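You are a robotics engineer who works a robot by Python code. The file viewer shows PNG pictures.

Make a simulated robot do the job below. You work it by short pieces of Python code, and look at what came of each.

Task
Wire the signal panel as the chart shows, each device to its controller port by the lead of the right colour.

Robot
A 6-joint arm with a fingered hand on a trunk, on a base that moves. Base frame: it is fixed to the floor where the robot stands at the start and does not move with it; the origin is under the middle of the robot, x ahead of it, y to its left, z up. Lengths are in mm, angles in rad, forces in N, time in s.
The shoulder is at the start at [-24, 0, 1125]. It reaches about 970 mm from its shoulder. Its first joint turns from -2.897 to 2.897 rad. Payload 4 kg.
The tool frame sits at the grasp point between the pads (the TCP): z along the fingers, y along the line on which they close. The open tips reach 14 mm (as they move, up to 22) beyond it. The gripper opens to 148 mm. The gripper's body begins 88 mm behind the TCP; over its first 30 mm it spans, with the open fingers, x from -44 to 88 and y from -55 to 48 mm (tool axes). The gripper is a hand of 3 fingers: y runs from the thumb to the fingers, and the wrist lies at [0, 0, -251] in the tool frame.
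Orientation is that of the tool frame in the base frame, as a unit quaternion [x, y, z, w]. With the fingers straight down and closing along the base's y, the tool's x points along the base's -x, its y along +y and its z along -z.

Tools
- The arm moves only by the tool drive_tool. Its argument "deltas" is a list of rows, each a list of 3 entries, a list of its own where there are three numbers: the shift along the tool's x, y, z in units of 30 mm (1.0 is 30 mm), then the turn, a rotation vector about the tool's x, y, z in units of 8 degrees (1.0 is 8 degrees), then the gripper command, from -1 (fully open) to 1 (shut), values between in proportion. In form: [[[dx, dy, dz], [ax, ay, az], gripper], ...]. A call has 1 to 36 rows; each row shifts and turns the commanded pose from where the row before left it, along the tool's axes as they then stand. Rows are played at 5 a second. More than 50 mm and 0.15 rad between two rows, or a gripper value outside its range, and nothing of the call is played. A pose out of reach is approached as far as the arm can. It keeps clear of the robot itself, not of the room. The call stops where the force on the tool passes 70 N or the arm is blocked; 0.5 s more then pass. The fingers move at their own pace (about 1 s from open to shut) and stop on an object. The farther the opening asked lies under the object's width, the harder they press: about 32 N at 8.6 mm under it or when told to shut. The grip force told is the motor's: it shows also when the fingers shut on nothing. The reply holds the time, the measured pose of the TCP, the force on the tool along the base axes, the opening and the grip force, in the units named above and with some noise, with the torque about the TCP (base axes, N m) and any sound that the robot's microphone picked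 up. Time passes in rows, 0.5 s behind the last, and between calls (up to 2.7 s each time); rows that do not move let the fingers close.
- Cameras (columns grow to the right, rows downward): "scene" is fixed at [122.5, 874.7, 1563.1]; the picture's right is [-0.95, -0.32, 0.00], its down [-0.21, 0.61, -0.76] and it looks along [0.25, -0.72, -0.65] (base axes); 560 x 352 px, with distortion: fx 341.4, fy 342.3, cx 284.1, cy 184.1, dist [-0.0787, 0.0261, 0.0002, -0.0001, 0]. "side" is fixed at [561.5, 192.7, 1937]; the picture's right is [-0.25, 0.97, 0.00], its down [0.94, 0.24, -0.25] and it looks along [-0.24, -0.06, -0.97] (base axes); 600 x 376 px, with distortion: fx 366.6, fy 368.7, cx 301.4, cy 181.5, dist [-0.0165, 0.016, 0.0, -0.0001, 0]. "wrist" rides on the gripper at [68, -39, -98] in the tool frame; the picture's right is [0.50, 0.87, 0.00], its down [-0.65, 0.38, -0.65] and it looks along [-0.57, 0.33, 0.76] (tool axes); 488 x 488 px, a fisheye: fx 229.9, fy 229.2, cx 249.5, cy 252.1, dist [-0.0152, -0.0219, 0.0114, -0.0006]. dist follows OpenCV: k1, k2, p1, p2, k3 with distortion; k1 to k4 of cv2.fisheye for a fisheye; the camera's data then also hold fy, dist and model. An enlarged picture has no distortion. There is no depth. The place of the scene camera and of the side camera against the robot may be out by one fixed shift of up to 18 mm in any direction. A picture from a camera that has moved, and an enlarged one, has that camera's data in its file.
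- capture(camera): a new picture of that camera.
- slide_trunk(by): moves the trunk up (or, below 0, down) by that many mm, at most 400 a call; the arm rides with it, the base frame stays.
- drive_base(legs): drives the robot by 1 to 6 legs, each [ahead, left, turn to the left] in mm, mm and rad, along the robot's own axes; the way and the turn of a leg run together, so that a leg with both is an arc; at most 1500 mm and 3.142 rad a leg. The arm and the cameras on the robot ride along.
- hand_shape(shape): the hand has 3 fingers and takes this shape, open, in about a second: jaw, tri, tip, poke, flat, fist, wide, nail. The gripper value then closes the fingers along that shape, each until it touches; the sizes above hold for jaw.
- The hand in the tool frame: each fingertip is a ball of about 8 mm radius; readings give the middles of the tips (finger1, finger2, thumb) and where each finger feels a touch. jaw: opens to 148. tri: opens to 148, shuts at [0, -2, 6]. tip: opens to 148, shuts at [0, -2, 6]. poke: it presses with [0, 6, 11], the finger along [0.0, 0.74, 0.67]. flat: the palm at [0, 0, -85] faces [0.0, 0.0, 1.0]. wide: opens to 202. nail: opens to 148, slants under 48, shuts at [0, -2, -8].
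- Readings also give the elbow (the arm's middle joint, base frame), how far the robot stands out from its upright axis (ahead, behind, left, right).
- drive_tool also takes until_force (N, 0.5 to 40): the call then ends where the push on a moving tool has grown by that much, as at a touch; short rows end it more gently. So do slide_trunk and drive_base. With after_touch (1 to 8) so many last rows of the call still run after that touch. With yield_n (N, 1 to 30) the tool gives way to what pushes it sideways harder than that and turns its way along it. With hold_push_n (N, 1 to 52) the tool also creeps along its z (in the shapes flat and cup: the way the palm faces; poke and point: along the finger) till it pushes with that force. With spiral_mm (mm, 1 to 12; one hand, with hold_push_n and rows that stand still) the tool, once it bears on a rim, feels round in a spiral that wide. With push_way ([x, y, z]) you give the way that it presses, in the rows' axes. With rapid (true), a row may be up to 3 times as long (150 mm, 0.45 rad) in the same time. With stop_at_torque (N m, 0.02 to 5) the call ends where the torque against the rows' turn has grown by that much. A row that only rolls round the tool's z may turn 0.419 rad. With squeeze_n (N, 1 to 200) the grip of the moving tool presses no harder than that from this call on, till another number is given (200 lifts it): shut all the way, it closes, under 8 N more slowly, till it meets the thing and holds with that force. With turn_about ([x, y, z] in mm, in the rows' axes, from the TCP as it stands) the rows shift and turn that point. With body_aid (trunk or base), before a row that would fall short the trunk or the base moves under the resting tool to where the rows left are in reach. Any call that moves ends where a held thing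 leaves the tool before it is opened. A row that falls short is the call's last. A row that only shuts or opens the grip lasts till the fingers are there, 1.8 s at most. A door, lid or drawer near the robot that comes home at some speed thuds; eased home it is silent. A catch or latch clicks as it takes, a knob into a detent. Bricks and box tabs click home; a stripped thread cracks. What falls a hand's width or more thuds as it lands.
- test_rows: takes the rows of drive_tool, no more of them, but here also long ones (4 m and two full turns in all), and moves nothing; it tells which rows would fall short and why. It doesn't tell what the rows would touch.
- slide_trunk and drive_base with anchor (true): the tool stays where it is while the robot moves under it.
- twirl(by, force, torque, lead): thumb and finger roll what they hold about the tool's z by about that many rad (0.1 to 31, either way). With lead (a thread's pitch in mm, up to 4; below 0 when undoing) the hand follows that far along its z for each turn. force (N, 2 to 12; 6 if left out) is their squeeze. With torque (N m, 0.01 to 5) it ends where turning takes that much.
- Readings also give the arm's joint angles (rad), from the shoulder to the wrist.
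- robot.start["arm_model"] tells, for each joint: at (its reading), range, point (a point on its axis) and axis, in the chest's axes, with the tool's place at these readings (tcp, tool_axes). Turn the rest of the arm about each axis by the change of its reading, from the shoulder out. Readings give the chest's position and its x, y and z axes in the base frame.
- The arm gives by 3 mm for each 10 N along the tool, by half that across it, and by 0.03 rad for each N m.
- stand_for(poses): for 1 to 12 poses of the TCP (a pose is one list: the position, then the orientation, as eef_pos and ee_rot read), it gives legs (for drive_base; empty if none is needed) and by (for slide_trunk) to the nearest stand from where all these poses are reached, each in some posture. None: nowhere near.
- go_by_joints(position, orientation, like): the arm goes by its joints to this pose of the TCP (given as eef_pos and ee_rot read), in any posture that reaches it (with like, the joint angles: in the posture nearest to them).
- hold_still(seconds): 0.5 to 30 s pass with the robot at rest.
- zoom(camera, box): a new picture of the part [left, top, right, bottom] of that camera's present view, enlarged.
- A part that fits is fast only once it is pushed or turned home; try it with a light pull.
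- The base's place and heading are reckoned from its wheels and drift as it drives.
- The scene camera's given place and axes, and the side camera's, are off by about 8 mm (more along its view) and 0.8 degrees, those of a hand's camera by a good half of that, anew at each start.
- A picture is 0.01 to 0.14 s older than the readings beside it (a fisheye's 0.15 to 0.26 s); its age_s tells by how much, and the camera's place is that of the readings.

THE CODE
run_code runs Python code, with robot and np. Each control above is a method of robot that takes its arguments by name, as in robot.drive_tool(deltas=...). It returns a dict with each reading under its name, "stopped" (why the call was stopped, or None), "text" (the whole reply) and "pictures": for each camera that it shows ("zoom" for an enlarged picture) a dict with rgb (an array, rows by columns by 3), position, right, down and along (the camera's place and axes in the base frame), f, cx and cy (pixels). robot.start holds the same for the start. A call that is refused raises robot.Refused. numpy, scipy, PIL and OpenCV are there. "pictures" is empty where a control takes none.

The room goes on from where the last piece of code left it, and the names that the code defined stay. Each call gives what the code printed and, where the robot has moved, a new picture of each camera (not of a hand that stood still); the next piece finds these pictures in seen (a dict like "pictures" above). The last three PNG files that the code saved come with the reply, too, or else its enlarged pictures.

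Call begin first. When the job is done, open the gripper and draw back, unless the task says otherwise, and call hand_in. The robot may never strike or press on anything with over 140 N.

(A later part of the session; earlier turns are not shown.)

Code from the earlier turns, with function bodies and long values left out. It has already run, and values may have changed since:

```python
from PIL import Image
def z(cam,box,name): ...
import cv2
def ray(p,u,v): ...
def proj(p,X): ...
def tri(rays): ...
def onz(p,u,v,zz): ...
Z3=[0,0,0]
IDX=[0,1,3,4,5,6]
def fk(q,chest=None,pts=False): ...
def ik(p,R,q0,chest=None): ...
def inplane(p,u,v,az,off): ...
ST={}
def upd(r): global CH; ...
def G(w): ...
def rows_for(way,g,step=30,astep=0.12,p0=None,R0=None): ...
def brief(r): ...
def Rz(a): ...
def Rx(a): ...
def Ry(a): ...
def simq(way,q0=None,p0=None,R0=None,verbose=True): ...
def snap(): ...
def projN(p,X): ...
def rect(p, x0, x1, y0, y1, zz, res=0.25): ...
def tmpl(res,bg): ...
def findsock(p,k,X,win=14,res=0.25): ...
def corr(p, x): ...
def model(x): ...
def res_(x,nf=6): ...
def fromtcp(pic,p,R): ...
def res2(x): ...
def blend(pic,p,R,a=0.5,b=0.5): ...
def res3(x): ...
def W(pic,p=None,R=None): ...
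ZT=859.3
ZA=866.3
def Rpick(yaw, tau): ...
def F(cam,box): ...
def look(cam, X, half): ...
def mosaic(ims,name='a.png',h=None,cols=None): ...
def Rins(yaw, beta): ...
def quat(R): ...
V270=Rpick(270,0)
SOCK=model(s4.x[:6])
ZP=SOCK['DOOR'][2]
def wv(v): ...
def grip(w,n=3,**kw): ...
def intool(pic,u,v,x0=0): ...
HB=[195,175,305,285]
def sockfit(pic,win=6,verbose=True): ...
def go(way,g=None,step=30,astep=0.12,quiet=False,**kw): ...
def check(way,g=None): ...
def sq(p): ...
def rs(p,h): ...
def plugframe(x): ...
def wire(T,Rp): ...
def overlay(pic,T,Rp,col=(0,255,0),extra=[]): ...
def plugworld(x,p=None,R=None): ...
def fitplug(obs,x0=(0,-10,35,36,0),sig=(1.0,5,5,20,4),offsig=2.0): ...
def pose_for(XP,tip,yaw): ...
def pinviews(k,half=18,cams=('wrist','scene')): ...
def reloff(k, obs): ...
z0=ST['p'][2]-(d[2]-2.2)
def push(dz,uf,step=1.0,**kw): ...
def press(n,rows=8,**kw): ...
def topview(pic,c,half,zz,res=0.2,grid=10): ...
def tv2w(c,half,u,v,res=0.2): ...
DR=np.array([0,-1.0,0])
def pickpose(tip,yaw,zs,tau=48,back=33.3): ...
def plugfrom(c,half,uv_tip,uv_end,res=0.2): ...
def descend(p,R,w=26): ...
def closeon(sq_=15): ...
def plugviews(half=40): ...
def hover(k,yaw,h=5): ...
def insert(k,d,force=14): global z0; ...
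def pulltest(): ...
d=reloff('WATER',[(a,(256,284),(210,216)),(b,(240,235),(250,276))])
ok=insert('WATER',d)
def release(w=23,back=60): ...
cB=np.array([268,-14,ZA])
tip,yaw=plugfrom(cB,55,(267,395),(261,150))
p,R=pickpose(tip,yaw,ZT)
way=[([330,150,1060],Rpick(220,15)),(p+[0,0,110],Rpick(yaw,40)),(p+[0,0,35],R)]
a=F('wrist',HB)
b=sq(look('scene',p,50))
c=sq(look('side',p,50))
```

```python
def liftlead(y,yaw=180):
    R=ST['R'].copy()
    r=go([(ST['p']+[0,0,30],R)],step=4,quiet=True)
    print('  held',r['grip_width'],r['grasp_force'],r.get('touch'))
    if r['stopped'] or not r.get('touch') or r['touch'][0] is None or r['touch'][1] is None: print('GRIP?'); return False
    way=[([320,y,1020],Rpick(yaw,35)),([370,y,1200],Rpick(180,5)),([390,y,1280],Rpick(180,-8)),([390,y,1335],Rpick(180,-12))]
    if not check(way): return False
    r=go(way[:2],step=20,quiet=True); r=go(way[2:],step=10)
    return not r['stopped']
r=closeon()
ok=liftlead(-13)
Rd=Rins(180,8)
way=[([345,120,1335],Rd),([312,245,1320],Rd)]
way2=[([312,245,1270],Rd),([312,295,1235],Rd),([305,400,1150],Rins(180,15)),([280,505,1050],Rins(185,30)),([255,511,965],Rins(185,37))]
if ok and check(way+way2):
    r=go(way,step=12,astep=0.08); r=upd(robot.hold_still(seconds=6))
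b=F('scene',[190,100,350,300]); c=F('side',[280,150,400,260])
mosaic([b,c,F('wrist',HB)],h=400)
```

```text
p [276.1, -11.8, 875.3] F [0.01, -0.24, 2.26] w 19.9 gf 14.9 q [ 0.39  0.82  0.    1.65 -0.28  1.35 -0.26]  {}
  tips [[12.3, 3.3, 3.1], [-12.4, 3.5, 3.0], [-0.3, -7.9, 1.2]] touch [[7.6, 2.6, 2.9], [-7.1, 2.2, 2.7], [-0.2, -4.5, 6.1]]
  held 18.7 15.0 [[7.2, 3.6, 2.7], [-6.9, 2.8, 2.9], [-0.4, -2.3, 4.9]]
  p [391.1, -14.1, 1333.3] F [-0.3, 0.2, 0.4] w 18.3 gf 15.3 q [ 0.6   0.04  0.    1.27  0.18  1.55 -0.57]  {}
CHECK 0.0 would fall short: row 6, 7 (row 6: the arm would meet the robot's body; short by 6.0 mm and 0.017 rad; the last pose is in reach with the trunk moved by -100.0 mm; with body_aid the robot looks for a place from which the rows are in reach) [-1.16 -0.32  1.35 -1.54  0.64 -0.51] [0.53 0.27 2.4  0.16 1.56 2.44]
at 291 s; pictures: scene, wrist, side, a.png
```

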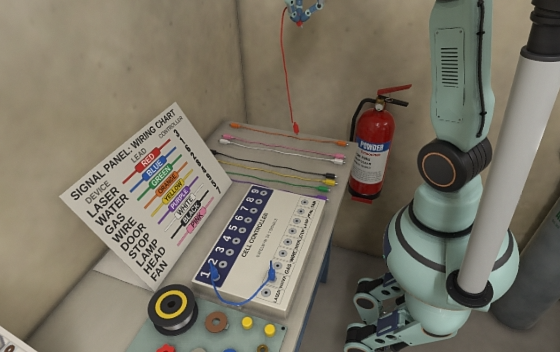

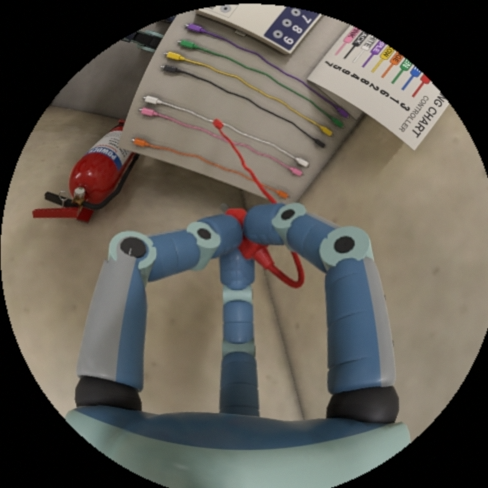

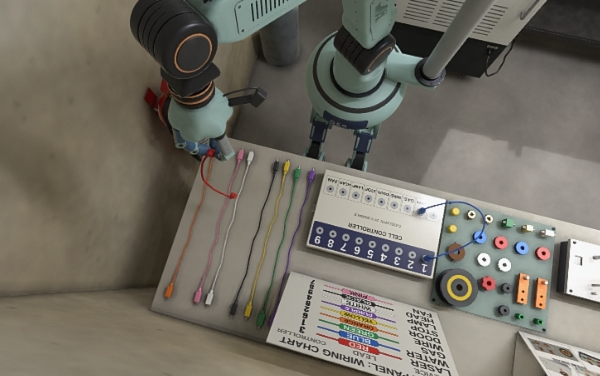

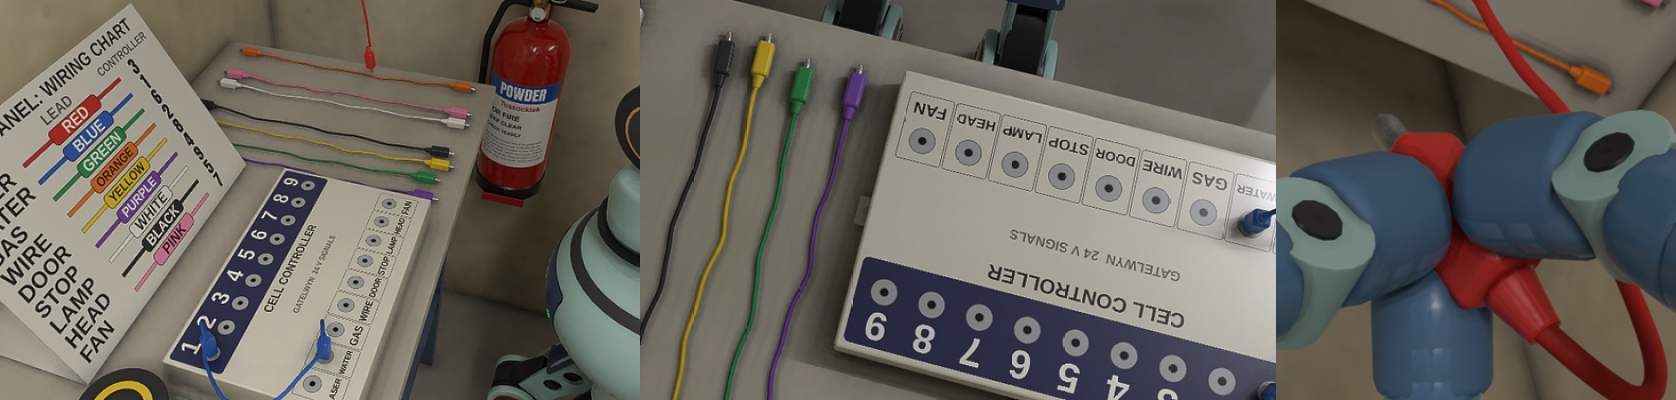

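```python
for yw in (170,185,200,215,300,320):
    for x in (270,):
        R=Rins(yw,37); d=np.array([np.cos(np.radians(yw)),np.sin(np.radians(yw)),0])
        fin=pose_for(np.array([0,-11,35,37,0.]),SOCK['LASER']+[0,0,-10],yw)
        w2=way2[:2]+[([315,400,1120],Rins((180+yw)/2,12)),([300,490,1020],Rins(yw,22)),(fin[0]+d*22+[0,0,35],R),(fin[0]+[0,0,20],R),fin]
        qs,e=simq(way+w2,verbose=False); print(yw,check(way+w2),qs[-1][IDX])
```

```text
CHECK 0.0 would fall short: row 6, 7, 8, 9 (row 6: the arm would meet the robot's body; short by 22.0 mm and 0.035 rad; another posture of the arm reaches the last pose; with body_aid the robot looks for a place from which the rows are in reach) [-1.17 -0.32  1.35 -1.41  0.71 -0.51] [0.53 0.46 2.26 0.16 1.56 2.53]
170 False [-1.1   0.46  2.24 -1.41  0.74  2.53]
CHECK 0.0 would fall short: row 7, 8, 9 (row 7: the arm would meet the robot's body; short by 75.0 mm and 0.279 rad; another posture of the arm reaches the last pose; with body_aid the robot looks for a place from which the rows are in reach) [-1.12 -0.32  1.35 -1.75  0.55 -0.51] [0.53 0.4  2.4  0.16 1.56 2.59]
185 False [-1.05  0.4   2.37 -1.75  0.63  2.59]
CHECK 0.0 would fall short: row 7, 8, 9 (row 7: the arm would meet the robot's body; short by 45.0 mm and 0.175 rad; another posture of the arm reaches the last pose; with body_aid the robot looks for a place from which the rows are in reach) [-1.02 -0.32  1.35 -2.16  0.38 -0.51] [0.53 0.35 2.51 0.16 1.56 2.68]
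200 False [-0.96  0.35  2.46 -2.16  0.54  2.68]
215 True [-0.83  0.32  2.51 -2.66  0.47  2.83]
300 True [-0.39  0.5   2.02  0.87  0.82 -2.41]
320 True [-0.43  0.59  1.82  0.62  1.02 -2.45]
at 302 s; pictures: scene, wrist, side
```

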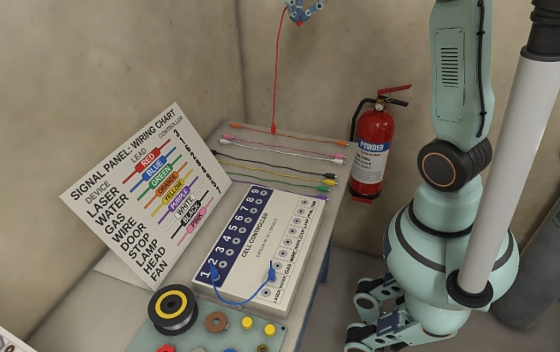

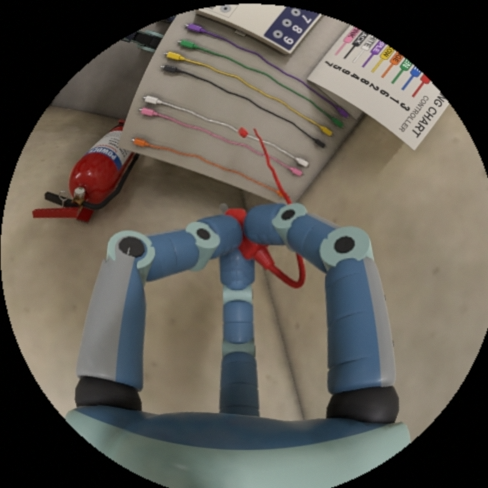

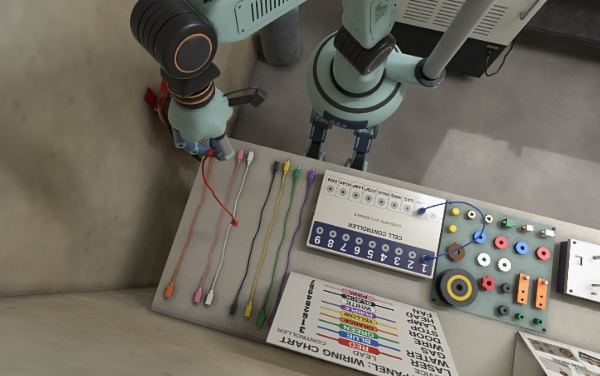

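```python
def laydown(B,zs,k,yaw,mid=None,dirv=(0,1)):
    Rd=Rins(290,15); p=np.array([B[0]+19.6,B[1]-54.4]); dv=np.array(dirv,float)
    zt=zs+1319-959+24   # TCP height at which the loose pin touches
    cur=ST['p']
    way=[([(cur[0]+p[0])/2,(cur[1]+p[1])/2,1335],Rins(235,12)),([*p,max(zt+35,1320)],Rd)]
    fin=pose_for(np.array([0,-10.5,35,36.5,0.]),SOCK[k]+DR+[0,0,28],yaw)
    q=p+dv*40
    m=mid if mid is not None else [([(q[0]+fin[0][0])/2,(q[1]+fin[0][1])/2+10,(zt-40+1050)/2+15],Rins((290+yaw)/2,25)),(fin[0]+[0,0,85],fin[1])]
    way2=[([*p,zt+4],Rd),([*q,zt-40],Rd)]+m+[fin]
    if not check(way+way2): return False
    r=go(way,step=12,astep=0.08,quiet=True); r=upd(robot.hold_still(seconds=10))
    r=go(way2[:2],step=7,quiet=True); r=go(way2[2:],step=16,astep=0.08)
    r=upd(robot.hold_still(seconds=1))
    return True
r=upd(robot.hold_still(seconds=10))
XP=np.array([0,-11,35,37,0.])
ok=laydown((358,225),ZP,'3',315)
a,b,c=plugviews(); mosaic([a,b,c])
```

```text
p [430.8, 424.3, 963.3] F [0.0, 0.1, -0.3] w 19.0 gf 14.5 q [-0.21  0.67  0.    1.47  0.52  1.29 -2.4 ]  {}
at 341 s; pictures: scene, wrist, side, a.png
```

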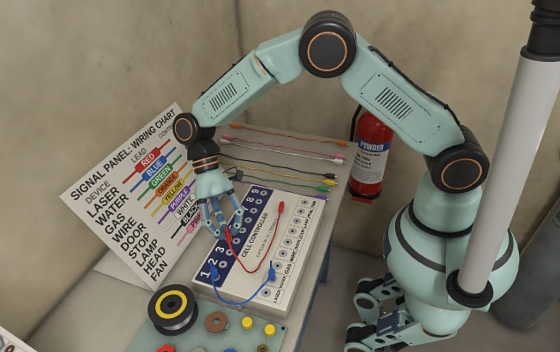

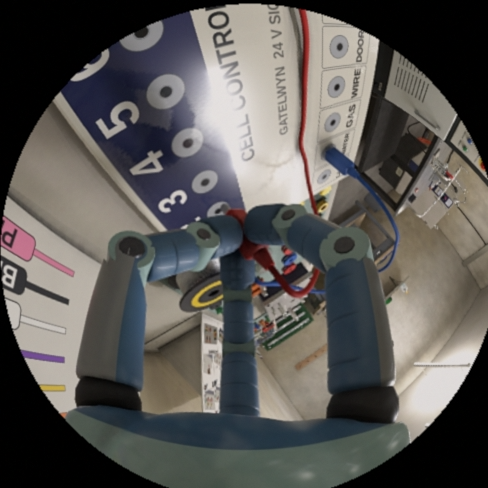

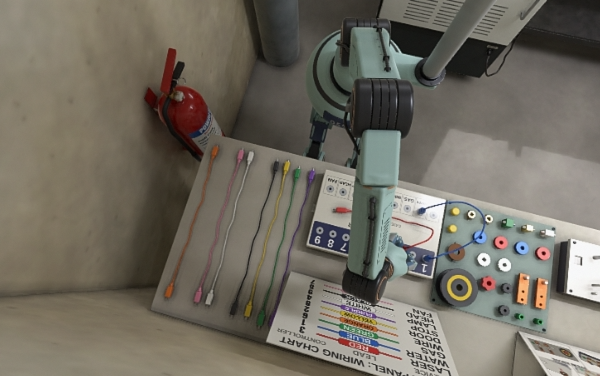

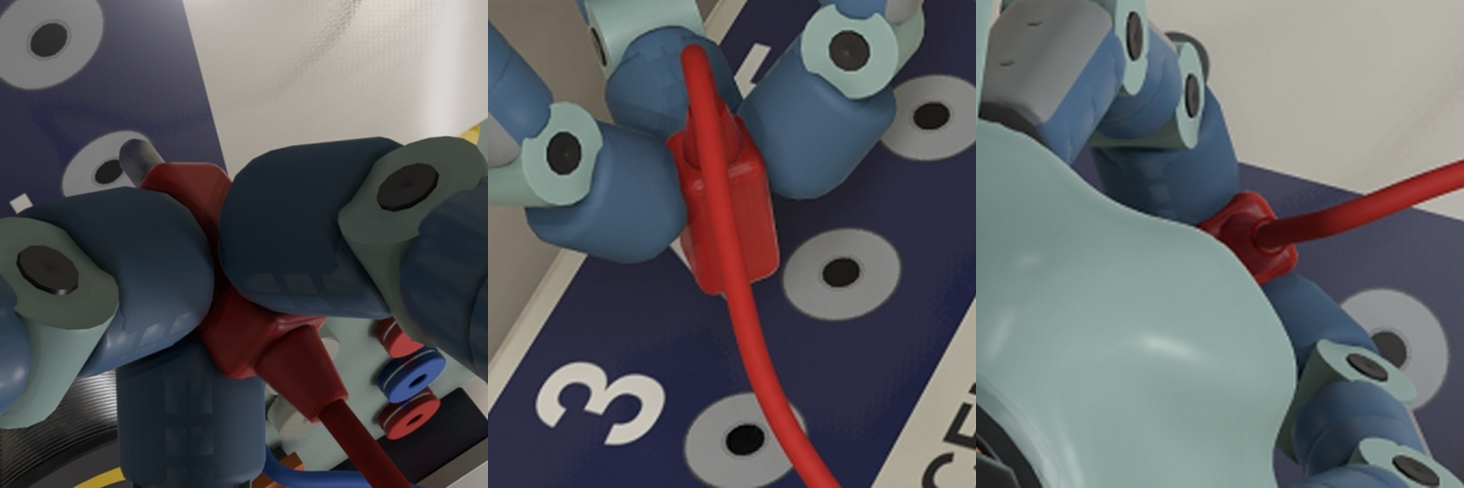

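```python
XP,off=fitplug([(a,2.2,138,157,2),(a,49,329,408,2),(a,39,286,348,3),(b,39,225,148,3),(b,49,217,112,4),(b,9,246,268,6),(c,49,289,236,3),(c,39,274,226,4)])
print(plugworld(XP)[1][:,2])
a,b=hover('3',315)
```

```text
plug [  0.88 -12.66  30.64  39.93   0.51   0.33   0.32  -0.6 ] res [ 0.56  0.51 -0.17 -0.41 -0.69  0.13  0.64  0.46  0.74 -0.5   0.17 -0.75  1.02 -1.28 -0.8   3.2   0.88 -0.53 -0.87  0.2   0.13  0.16  0.16 -0.3 ]
[ 0.04 -0.05 -1.  ]
at 343 s; pictures: scene, wrist, side, a.png
```

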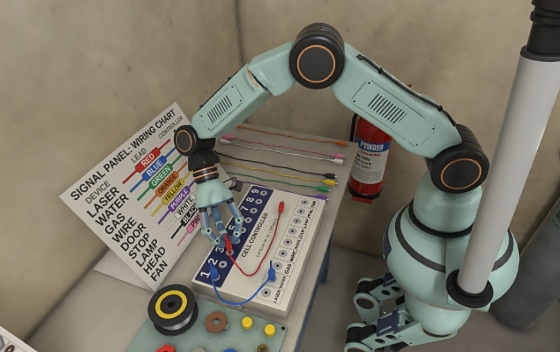

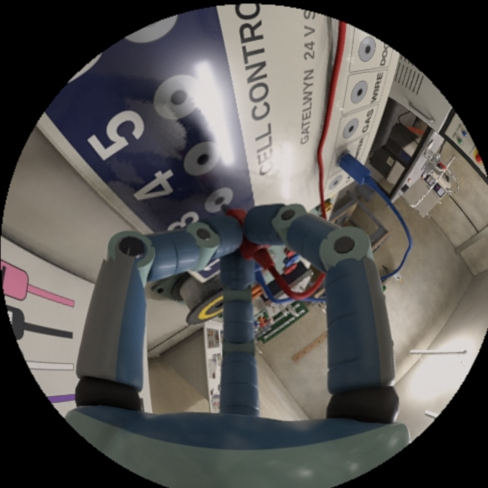

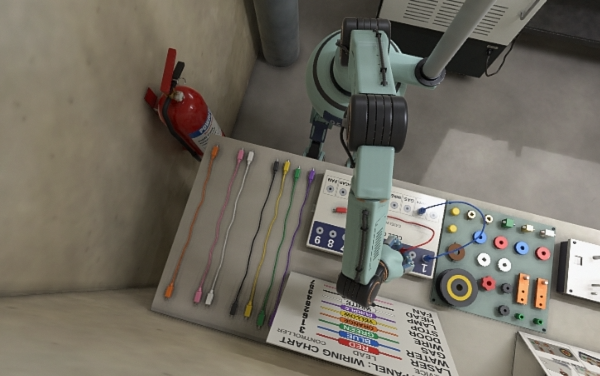

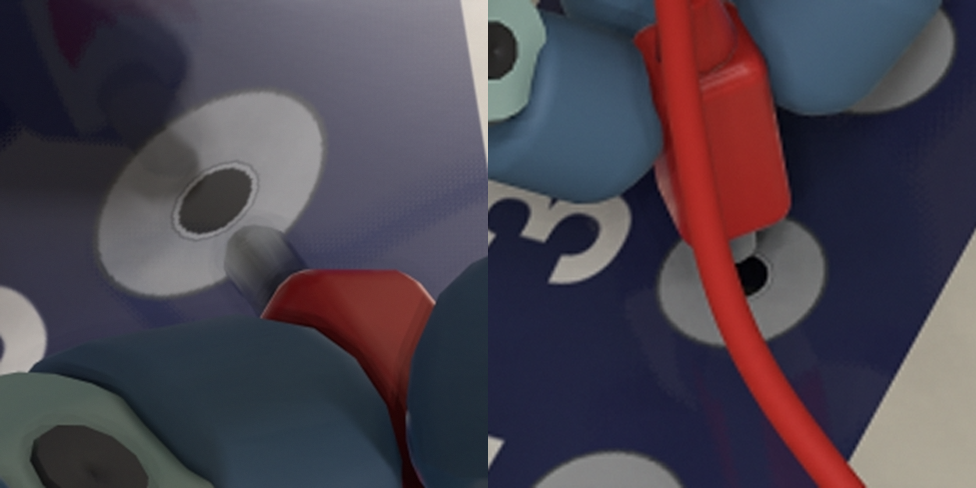

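```python
def finish(k,d):
    ok=insert(k,d); print('snap:',ok)
    if ok:
        z=ST['p'][2]; r=pulltest()
        if ST['p'][2]-z<4: r=release()
        else: ok=False
    if not ok:
        a,b=pinviews(k,22); mosaic([a,b])
    return ok
d=reloff('3',[(a,(255,254),(215,200)),(b,(249,243),(254,277))])
ok=finish('3',d)
if ok:
    cB=np.array([355,250,ZP+7]); c=look('side',cB,60); b=look('scene',cB,60)
    mosaic([topview(c,cB,50,ZP+7),topview(b,cB,50,ZP+7),sq(look('scene',SOCK['3']+[0,0,20],40))])
```

```text
hole seen at [-0.79 -1.05]
   hole seen at [-0.59  0.19]
   pin rel [ 0.06 -0.22  6.3 ] [0.08236496338152076, 0.08236496338153926]
  p [434.1, 428.7, 927.9] F [-0.3, 0.2, -0.4] w 19.8 gf 14.8 q [-0.2   0.76  0.    1.44  0.57  1.29 -2.45] STOP:stopped in row 10: the force on the tool changed by as much as was asked; the commanded pose now lies on the row's line, as far along as the tool got {}
    ['moment: [0.0, -0.01, -0.03]', 'touch: [[7.2, 4.0, 3.9], [-6.5, 4.0, 2.9], [0.6, -2.0, 5.9]]']
depth 4.5
  p [435.5, 427.9, 921.8] F [0.98, -2.82, 9.4] w 18.7 gf 28.0 q [-0.2   0.78  0.    1.43  0.57  1.29 -2.46]  {}
    ['moment: [-0.03, 0.06, 0.02]', 'fingertips: [[11.4, 4.2, 2.2], [-10.4, 3.9, 1.9], [0.6, -3.5, -1.3]]', 'touch: [[6.4, 4.0, 5.4], [-6.6, 4.7, 2.8], [-1.5, -1.7, 5.9]]']
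depth 10.6
  p [433.8, 426.9, 919.7] F [0.24, -2.34, 14.65] w 18.7 gf 27.7 q [-0.19  0.78  0.    1.43  0.57  1.28 -2.46]  {'heard': 'snap'}
    ['moment: [0.04, 0.07, 0.0]', 'fingertips: [[11.4, 4.2, 2.2], [-10.4, 3.9, 1.9], [0.6, -3.5, -1.3]]', 'touch: [[6.9, 5.1, 3.3], [-7.3, 4.8, 4.3], [0.1, -0.7, 5.7]]', 'heard: snap']
depth 12.7
snap: True
  p [432.8, 428.7, 923.1] F [-0.37, -1.58, -2.17] w 19.8 gf 28.2 q [-0.2   0.77  0.    1.44  0.57  1.28 -2.46]  {}
  pull: rose 3.4
  p [433.8, 427.5, 924.6] F [0.21, -0.7, -1.08] w 22.4 gf 0.0 q [-0.2   0.77  0.    1.44  0.57  1.28 -2.46]  {}
  tips [[13.9, 2.7, 3.4], [-14.3, 3.3, 3.4], [-0.1, -6.8, -1.0]] touch [[7.2, 2.7, 3.0], [-7.6, 3.5, 2.8], [-0.9, -0.9, 3.7]]
  p [459.7, 402.2, 999.4] F [0.3, 0.5, 0.2] w 22.6 gf 0.0 q [-0.15  0.7   0.    1.31  0.52  1.46 -2.38]  {}
at 356 s; pictures: scene, wrist, side, a.png
```

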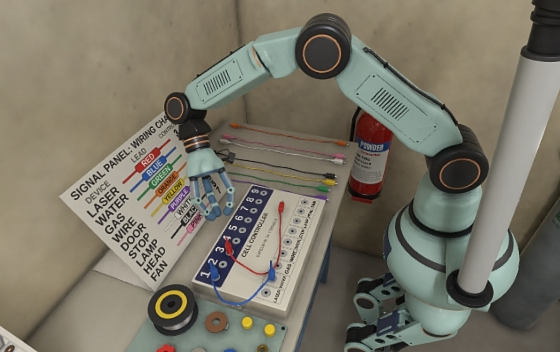

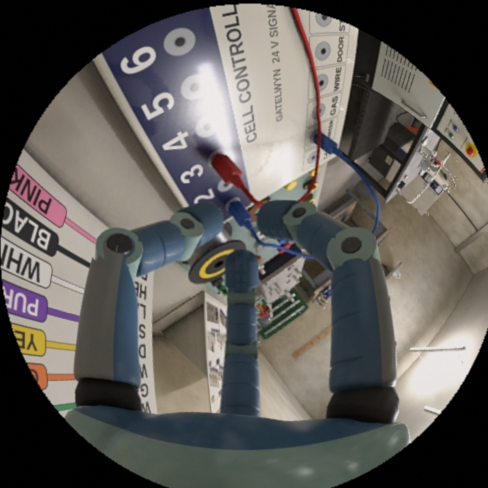

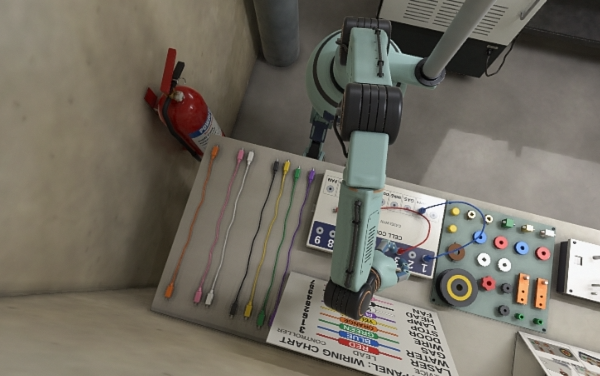

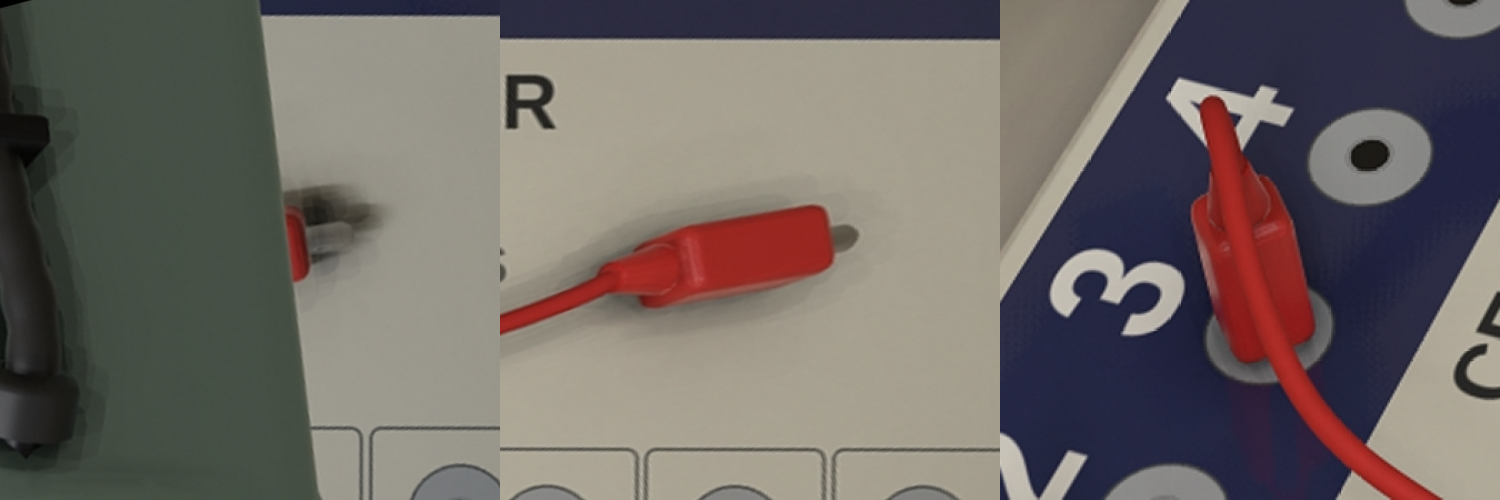

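```python
def release(back=60):
    R=ST['R'].copy(); w=max(23,ST['r']['grip_width']+12)
    r=grip(w,3,squeeze_n=15)
    if r.get('touch') and any(t is not None and abs(t[0])<9 and abs(t[1])<9 for t in r['touch']): r=grip(w+5,3)
    r=go([(ST['p']-R[:,2]*25,R)],step=5,quiet=True)
    r=go([(ST['p']-R[:,2]*(back-25)+[0,0,30],R)],step=15)
    return r
def seat(k,yaw,cam='scene'):
    b=rs(sq(look(cam,SOCK[k]+[0,0,18],32)),400)
    Rp=Rins(yaw,0)
    return overlay(b,SOCK[k]+[0,0,-9],Rp)
s_=[seat('1',330),seat('WATER',272),seat('3',315)]
tip,yaw=plugfrom(cB,50,(354,235),(111,277))
p,R=pickpose(tip,yaw,ZP)
way=[([410,340,1070],Rins(300,10)),(p+[0,0,110],Rpick(yaw,30)),(p+[0,0,35],R)]
if check(way):
    r=go(way,G(26)); r=descend(p,R)
mosaic(s_+[F('wrist',HB)],h=400)
```

```text
plug tip [358.  229.2] yaw 279.8 len 49.3
  p [353.3, 259.2, 954.0] F [0.8, 0.6, -1.2] w 26.4 gf 0.0 q [-0.61  0.49  0.    2.08 -0.92  1.14 -0.42]  {}
  p [350.9, 261.5, 920.6] F [-0.3, 0.2, 3.2] w 25.9 gf 0.2 q [-0.6   0.57  0.    2.07 -0.94  1.1  -0.37] STOP:stopped in row 11: the force on the tool changed by as much as was asked; the commanded pose now lies on the row's line, as far along as the tool got {}
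  down: off [-1.63  1.64  0.35] touch [[17.1, 13.9, 13.0], [-18.3, 14.8, 11.2], None]
at 364 s; pictures: scene, wrist, side, a.png
```

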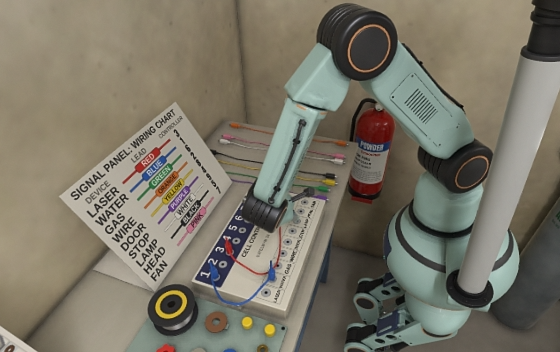

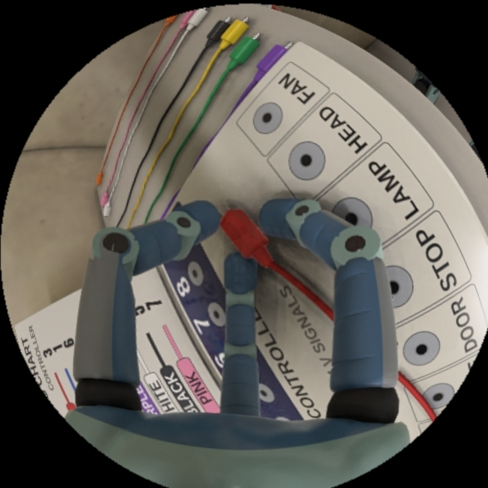

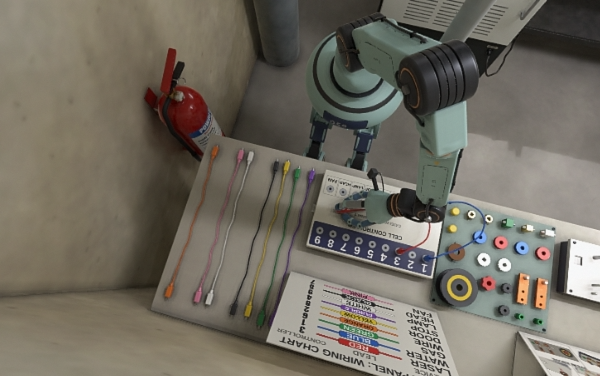

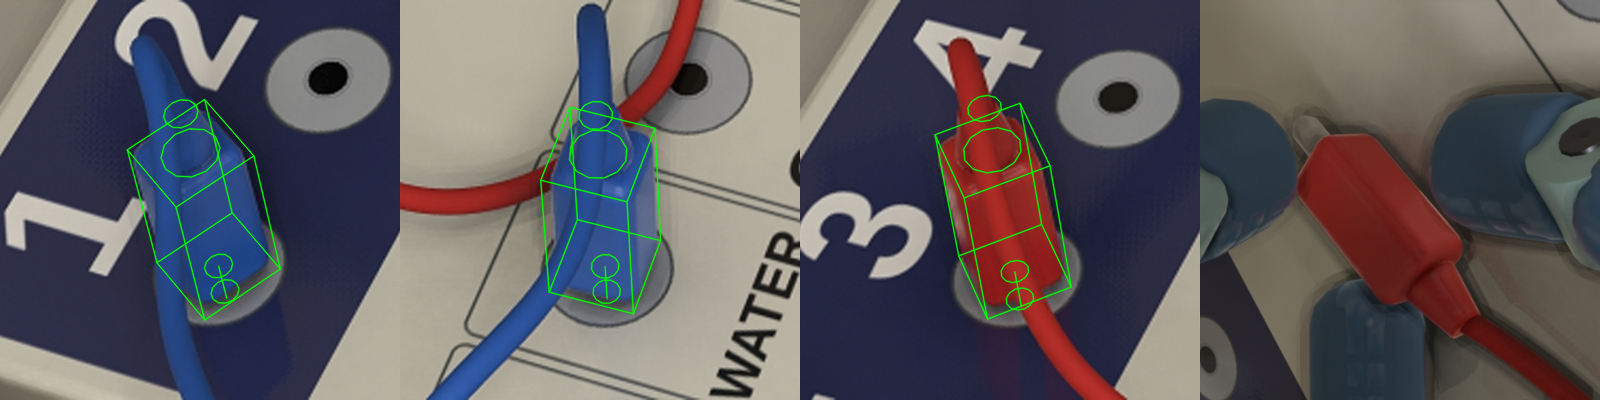

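```python
def liftB(h=70):
    R=ST['R'].copy()
    r=go([(ST['p']+[0,0,25],R)],step=4,quiet=True)
    r=go([(ST['p']+[0,0,h-25],R)],step=12); print('  ',r['fingertips'],r.get('touch'))
    return bool(r.get('touch')) and r['touch'][0] is not None and r['touch'][1] is not None
HUE={'blue':(104,118,150,60),'red':(172,184,150,60),'green':(60,80,110,40),'orange':(7,15,160,80),'yellow':(20,30,150,80),'purple':(128,142,90,50),'pink':(160,173,70,100)}
def cmask(im,col):
    h=cv2.cvtColor(im,cv2.COLOR_RGB2HSV).astype(int)
    if col=='white': return (h[...,1]<25)&(h[...,2]>150)
    if col=='black': return (h[...,2]<55)&(h[...,1]<70)
    a,b_,s_,v=HUE[col]; hh=h[...,0]; hh=np.where(hh<a-90,hh+180,hh)
    return (hh>=a)&(hh<=b_)&(h[...,1]>=s_)&(h[...,2]>=v)
def carve(pics,col,lo=(240,380,900),hi=(470,700,1060),res=2):
    g=np.stack(np.meshgrid(*[np.arange(l,h,res) for l,h in zip(lo,hi)],indexing='ij'),-1).reshape(-1,3).astype(float)
    for p_ in pics:
        m=cv2.dilate(cmask(p_['rgb'],col).astype(np.uint8),np.ones((2,2),np.uint8)); uv=np.round(projN(p_,g)).astype(int)
        ok=(uv[:,0]>=0)&(uv[:,0]<m.shape[1])&(uv[:,1]>=0)&(uv[:,1]<m.shape[0]); g=g[ok]; uv=uv[ok]; g=g[m[uv[:,1],uv[:,0]]>0]
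    return g
def plot3(gs,name='a.png',lo=(240,180,890),hi=(480,700,1070),k=1.6):
    Wd=int((hi[1]-lo[1])*k); H1=int((hi[0]-lo[0])*k); H2=int((hi[2]-lo[2])*k)
    im=np.full((H1+H2+10,Wd,3),200,np.uint8)
    C={'blue':(0,60,255),'red':(255,0,0),'green':(0,150,0),'orange':(255,120,0),'yellow':(230,200,0),'purple':(130,0,200),'pink':(255,100,200),'white':(255,255,255),'black':(0,0,0)}
    for zz in range(900,hi[2],20): cv2.line(im,(0,H1+10+int((hi[2]-zz)*k)),(Wd,H1+10+int((hi[2]-zz)*k)),(170,170,170)); cv2.putText(im,str(zz),(0,H1+10+int((hi[2]-zz)*k)),0,0.35,(0,0,0))
    for kk,X in SOCK.items(): cv2.circle(im,(int((hi[1]-X[1])*k),int((hi[0]-X[0])*k)),int(10*k),(90,90,90),1)
    for col,g in gs.items():
        for X in g:
            cv2.circle(im,(int((hi[1]-X[1])*k),int((hi[0]-X[0])*k)),1,C[col],-1); cv2.circle(im,(int((hi[1]-X[1])*k),H1+10+int((hi[2]-X[2])*k)),1,C[col],-1)
    Image.fromarray(im).save(name)
r=closeon(); ok=liftB(); print(ok)
b=look('scene',[360,540,950],110); c=look('side',[360,540,950],110)
plot3({'blue':carve([b,c],'blue'),'red':carve([b,c],'red')})
mosaic([b,c,F('wrist',HB)],'b.png',h=350)
```

```text
p [350.9, 261.0, 914.9] F [0.15, -0.32, 2.48] w 20.5 gf 15.2 q [-0.6   0.58  0.    2.07 -0.95  1.09 -0.36]  {}
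  tips [[11.9, 4.5, 3.0], [-12.3, 4.0, 2.8], [-0.4, -9.1, 1.1]] touch [[6.6, 3.4, 2.7], [-7.2, 3.6, 2.9], [-0.1, -4.9, 6.3]]
  p [353.3, 261.1, 982.8] F [0.4, 0.4, -0.7] w 21.1 gf 14.8 q [-0.61  0.42  0.    2.08 -0.88  1.19 -0.49]  {}
   [[11.9, 4.5, 3.0], [-12.3, 4.0, 2.8], [0.3, -9.2, 1.0]] [[6.6, 3.9, 3.5], [-6.4, 4.5, 3.0], [0.0, -4.4, 6.3]]
True
at 372 s; pictures: scene, wrist, side, a.png, b.png
```

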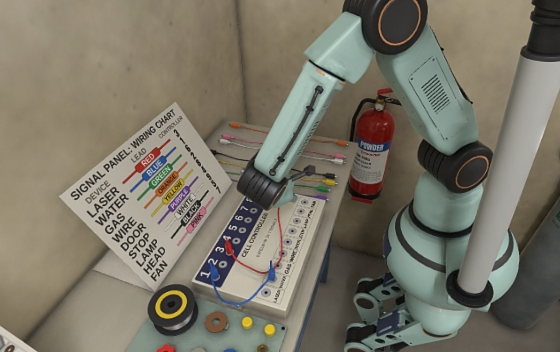

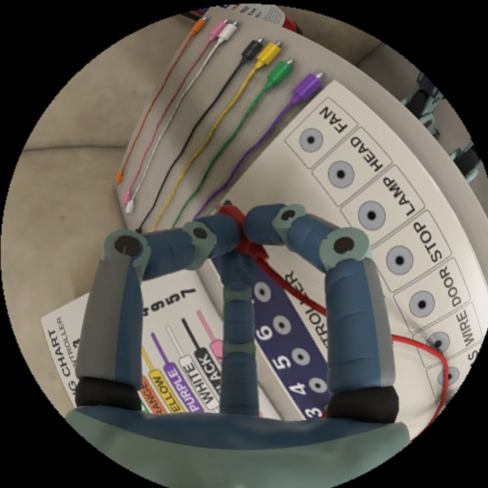

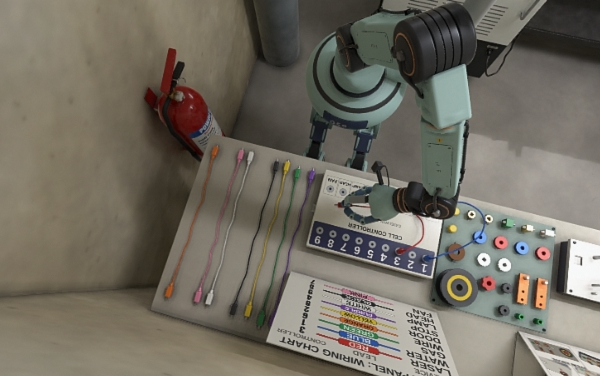

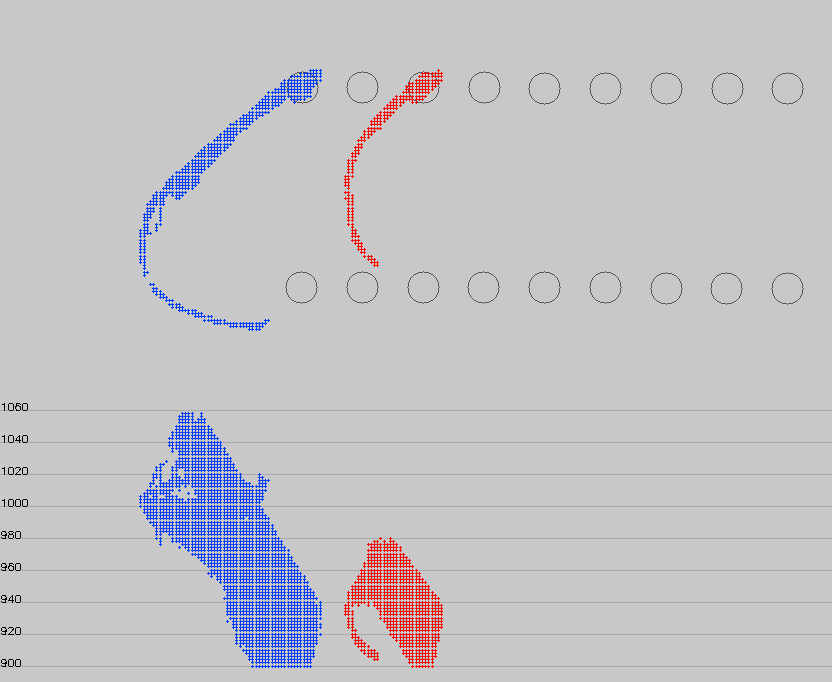

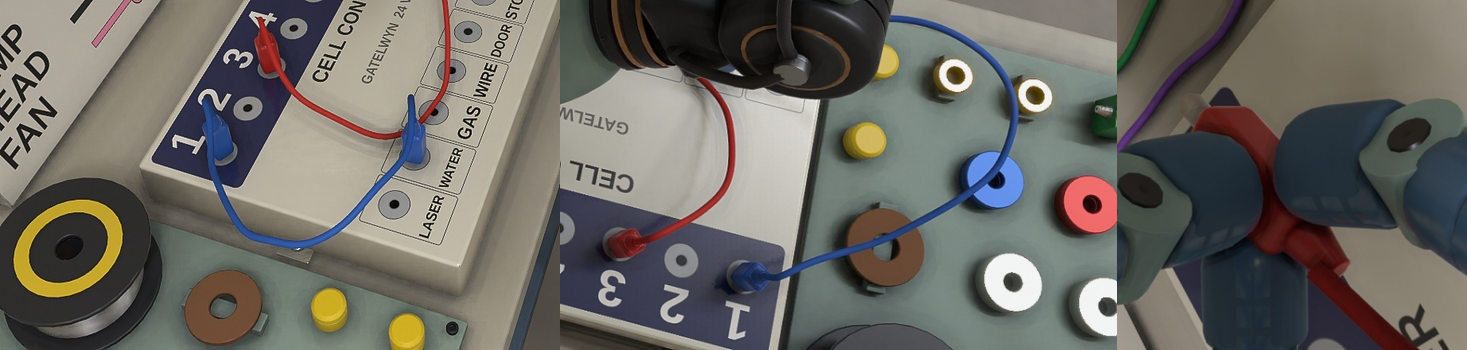

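```python
XP=np.array([0.5,-15,30,42,0])
tg=pose_for(XP,SOCK['LASER']+DR+[0,0,26],315)
way=[([355,350,1080],Rpick(290,5)),([360,470,1090],Rins(305,25)),([350,490,1020],Rins(315,40)),(tg[0]+[18,-8,22],tg[1]),tg]
if check(way): r=go(way,step=14,astep=0.1)
r=upd(robot.hold_still(seconds=1)); print(r.get('touch'))
a,b,c=plugviews(); mosaic([a,b,c])
```

```text
p [307.2, 503.4, 959.0] F [-0.1, 0.2, -0.3] w 16.8 gf 14.8 q [-0.39  0.53  0.    1.85  0.71  1.09 -2.44]  {}
[[7.1, 2.5, 4.1], [-7.1, 2.6, 4.6], [-0.1, -2.8, 5.3]]
at 380 s; pictures: scene, wrist, side, a.png
```

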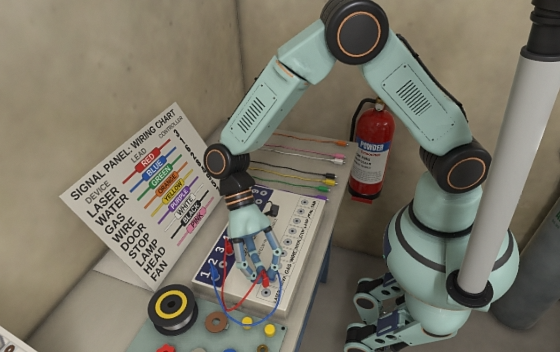

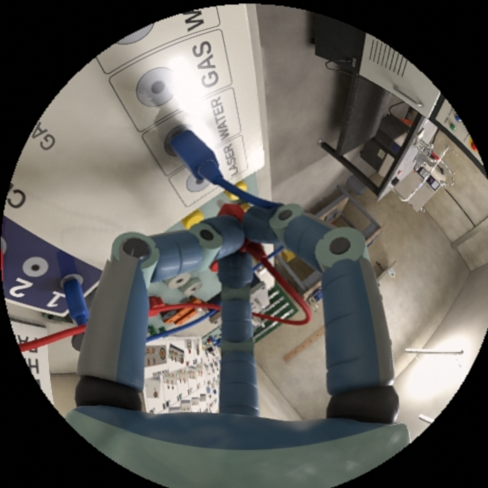

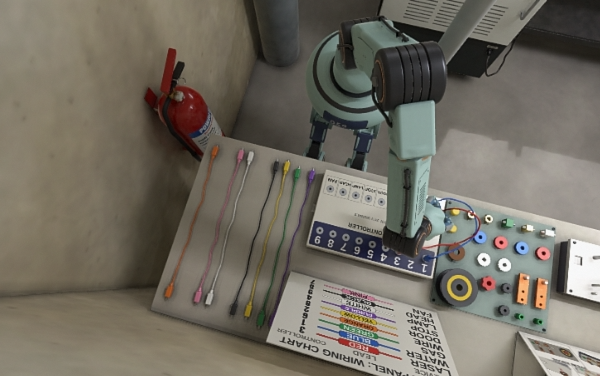

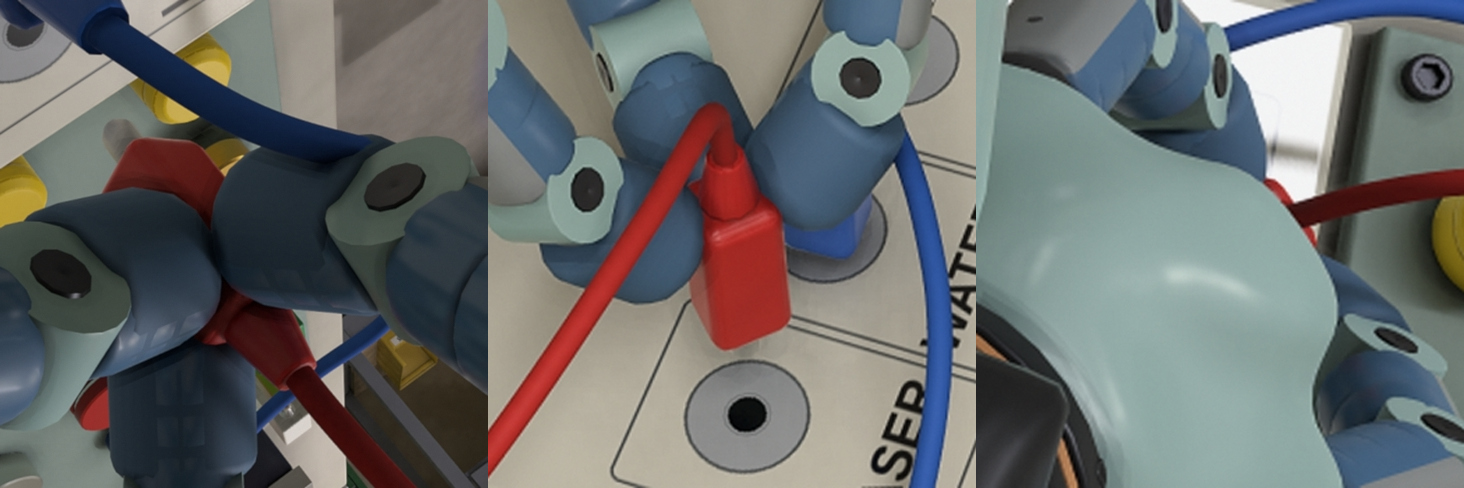

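```python
XP,off=fitplug([(a,2.2,119,135,2),(a,49,297,376,2),(a,39,254,322,4),(b,2.2,260,343,4),(b,39,245,203,3),(b,49,238,161,3)],sig=(1.5,6,6,20,4))
print(plugworld(XP)[1][:,2])
a,b=hover('LASER',315); print(ST['r'].get('touch'),ST['r']['mean force'])
```

```text
plug [  0.3  -15.9   35.39  38.77   0.39  -0.76   0.69  -0.55] res [ 0.15  0.39 -0.17  0.    0.17 -0.71  0.26 -0.29 -0.47 -0.36  0.22  0.45  0.2  -0.98  0.07  0.14  0.1  -0.38  0.35 -0.28]
[-0.04  0.03 -1.  ]
[[6.3, 3.0, 4.1], [-7.3, 3.2, 4.5], [0.1, -1.7, 5.7]] [-0.65, 0.02, 1.29]
at 381 s; pictures: scene, wrist, side, a.png
```

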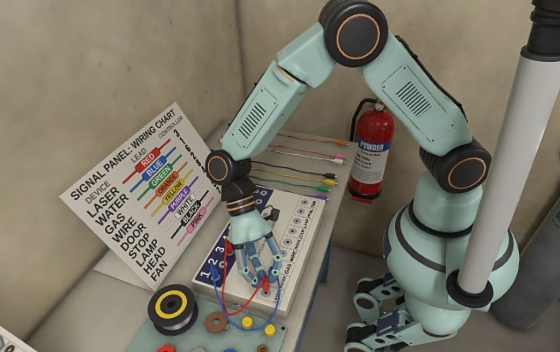

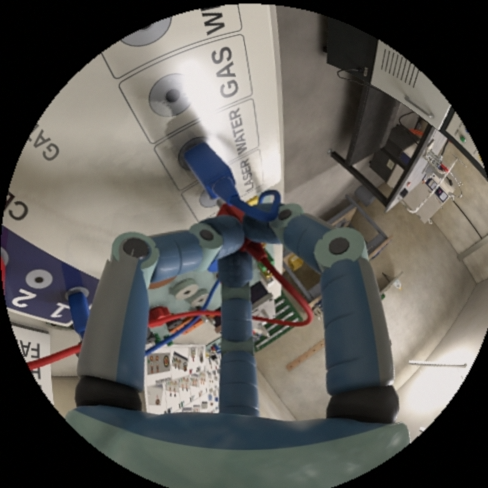

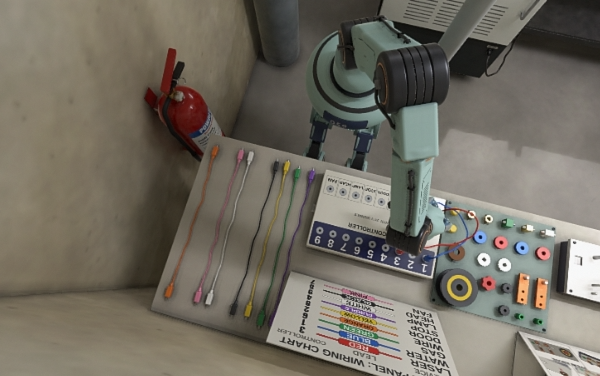

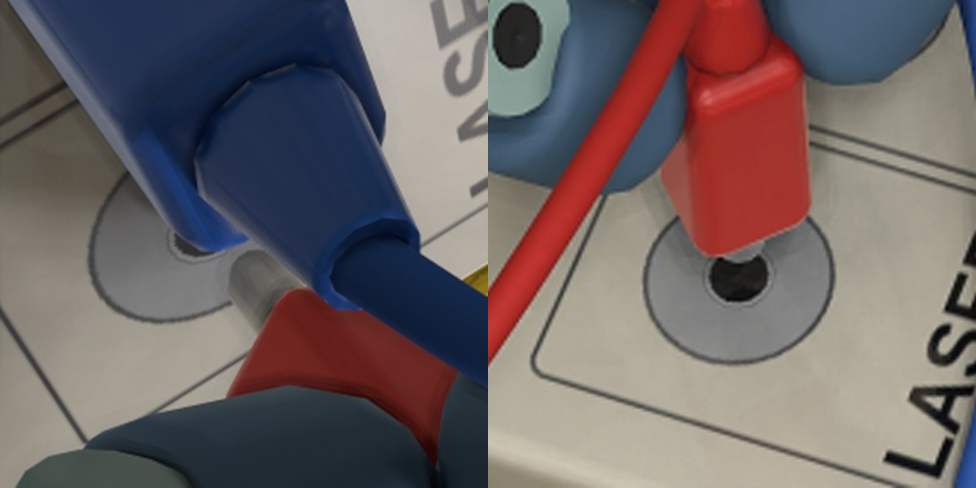

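```python
d=reloff('LASER',[(a,(259,280),(210,221)),(b,(256,243),(251,278))])
ok=finish('LASER',d)
if ok: mosaic([seat('LASER',315),seat('WATER',272),look('scene',[360,520,950],110)],h=400)
```

```text
hole seen at [-0.11 -1.45]
   hole seen at [-0.56  0.48]
   pin rel [-0.61 -0.03  7.25] [0.30752572222575125, 0.3075257222257449]
  p [306.5, 503.6, 936.7] F [-1.1, 0.2, 0.9] w 13.5 gf 14.9 q [-0.41  0.56  0.    1.86  0.69  1.01 -2.44] STOP:stopped in row 8: the force on the tool changed by as much as was asked; the commanded pose now lies on the row's line, as far along as the tool got {}
    ['moment: [-0.02, -0.02, -0.01]', 'touch: [[7.1, 3.2, 4.1], [-7.3, 2.8, 4.6], [0.0, -2.1, 6.6]]']
depth 2.5
  p [303.9, 502.0, 931.3] F [-0.14, 0.47, 7.54] w 0.0 gf 28.2 q [-0.41  0.56  0.    1.86  0.7   1.01 -2.45] STOP:stopped in row 7: the held thing left the tool; the commanded pose is now the measured one {}
    ['moment: [-0.12, 0.07, 0.04]', 'fingertips: [[-0.7, -1.9, 3.9], [0.6, -13.6, -2.8], [0.7, 19.1, -9.4]]', 'stopped in row 7: the held thing left the tool; the commanded pose is now the measured one']
depth 7.9
  p [304.3, 504.1, 916.0] F [-0.91, 1.14, 5.07] w 0.0 gf 27.6 q [-0.41  0.6   0.    1.86  0.71  0.98 -2.48]  {}
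    ['moment: [-0.23, -0.13, -0.02]', 'fingertips: [[-3.7, -3.2, 2.0], [5.3, -15.8, -5.3], [0.4, 22.0, -9.4]]', 'touch: [-, [2.4, -14.1, -3.3], -]']
depth 23.2
snap: False
at 389 s; pictures: scene, wrist, side, a.png
```

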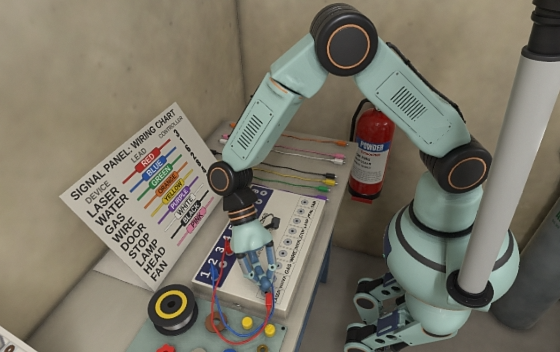

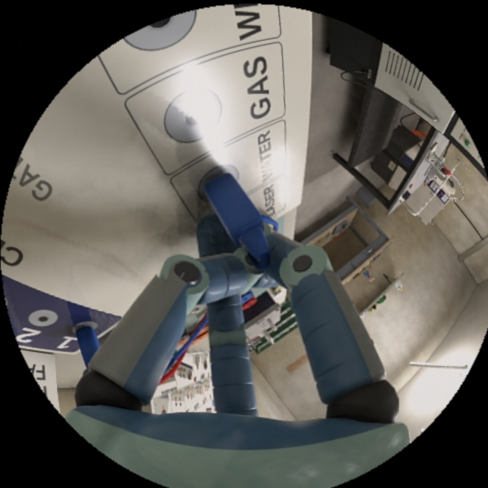

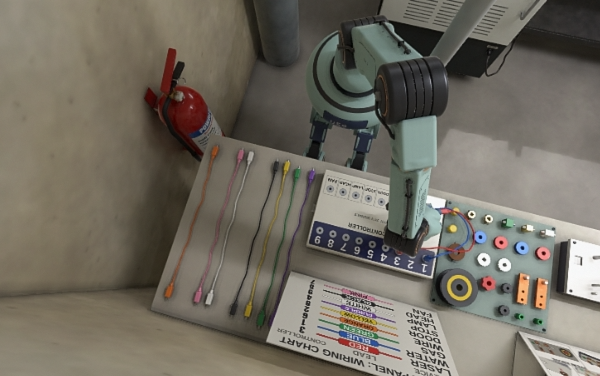

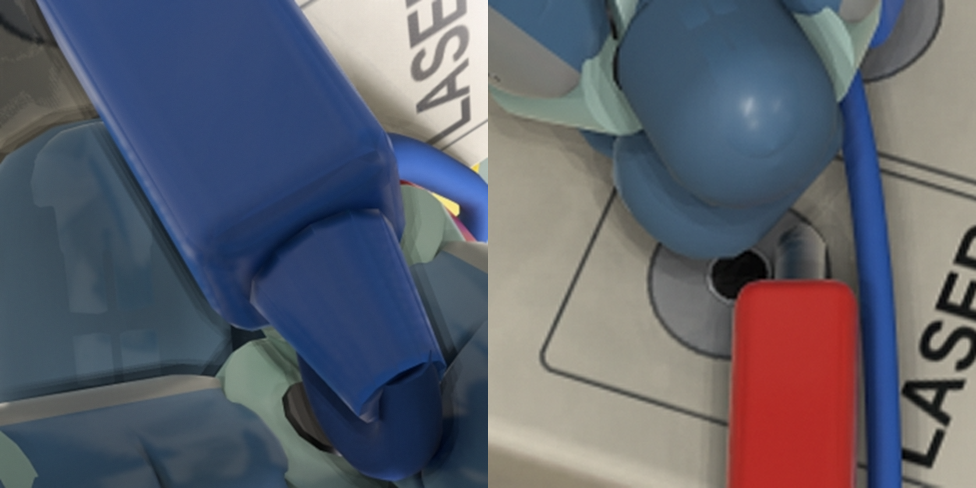

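```python
R=ST['R'].copy()
r=go([(ST['p']+[0,0,18],R)],step=2,squeeze_n=8)
print(r['fingertips'],r.get('touch'))
r=go([(ST['p']+[0,0,12]-R[:,2]*10,R)],step=2,until_force=4)
r=grip(22,4)
mosaic([F('wrist',[150,130,350,330]),look('scene',[310,520,930],60),look('side',[310,540,930],70)],h=400)
```

```text
p [304.5, 503.8, 929.2] F [-0.2, 1.3, 0.3] w 0.0 gf 8.3 q [-0.41  0.56  0.    1.87  0.7   1.   -2.46]  {}
[[-0.8, -1.7, 4.2], [2.4, -15.1, -0.3], [0.3, 19.9, -8.0]] None
  p [310.0, 498.3, 950.6] F [0.1, 0.0, -0.2] w 0.0 gf 8.1 q [-0.4   0.53  0.    1.85  0.68  1.04 -2.43]  {}
  p [310.0, 498.3, 950.4] F [-0.32, 0.06, 0.13] w 21.7 gf 0.1 q [-0.4   0.53  0.    1.85  0.68  1.04 -2.43]  {}
  tips [[16.6, 10.4, 5.8], [-15.3, 9.7, 5.8], [0.3, -19.1, 6.7]] touch None
at 397 s; pictures: scene, wrist, side, a.png
```

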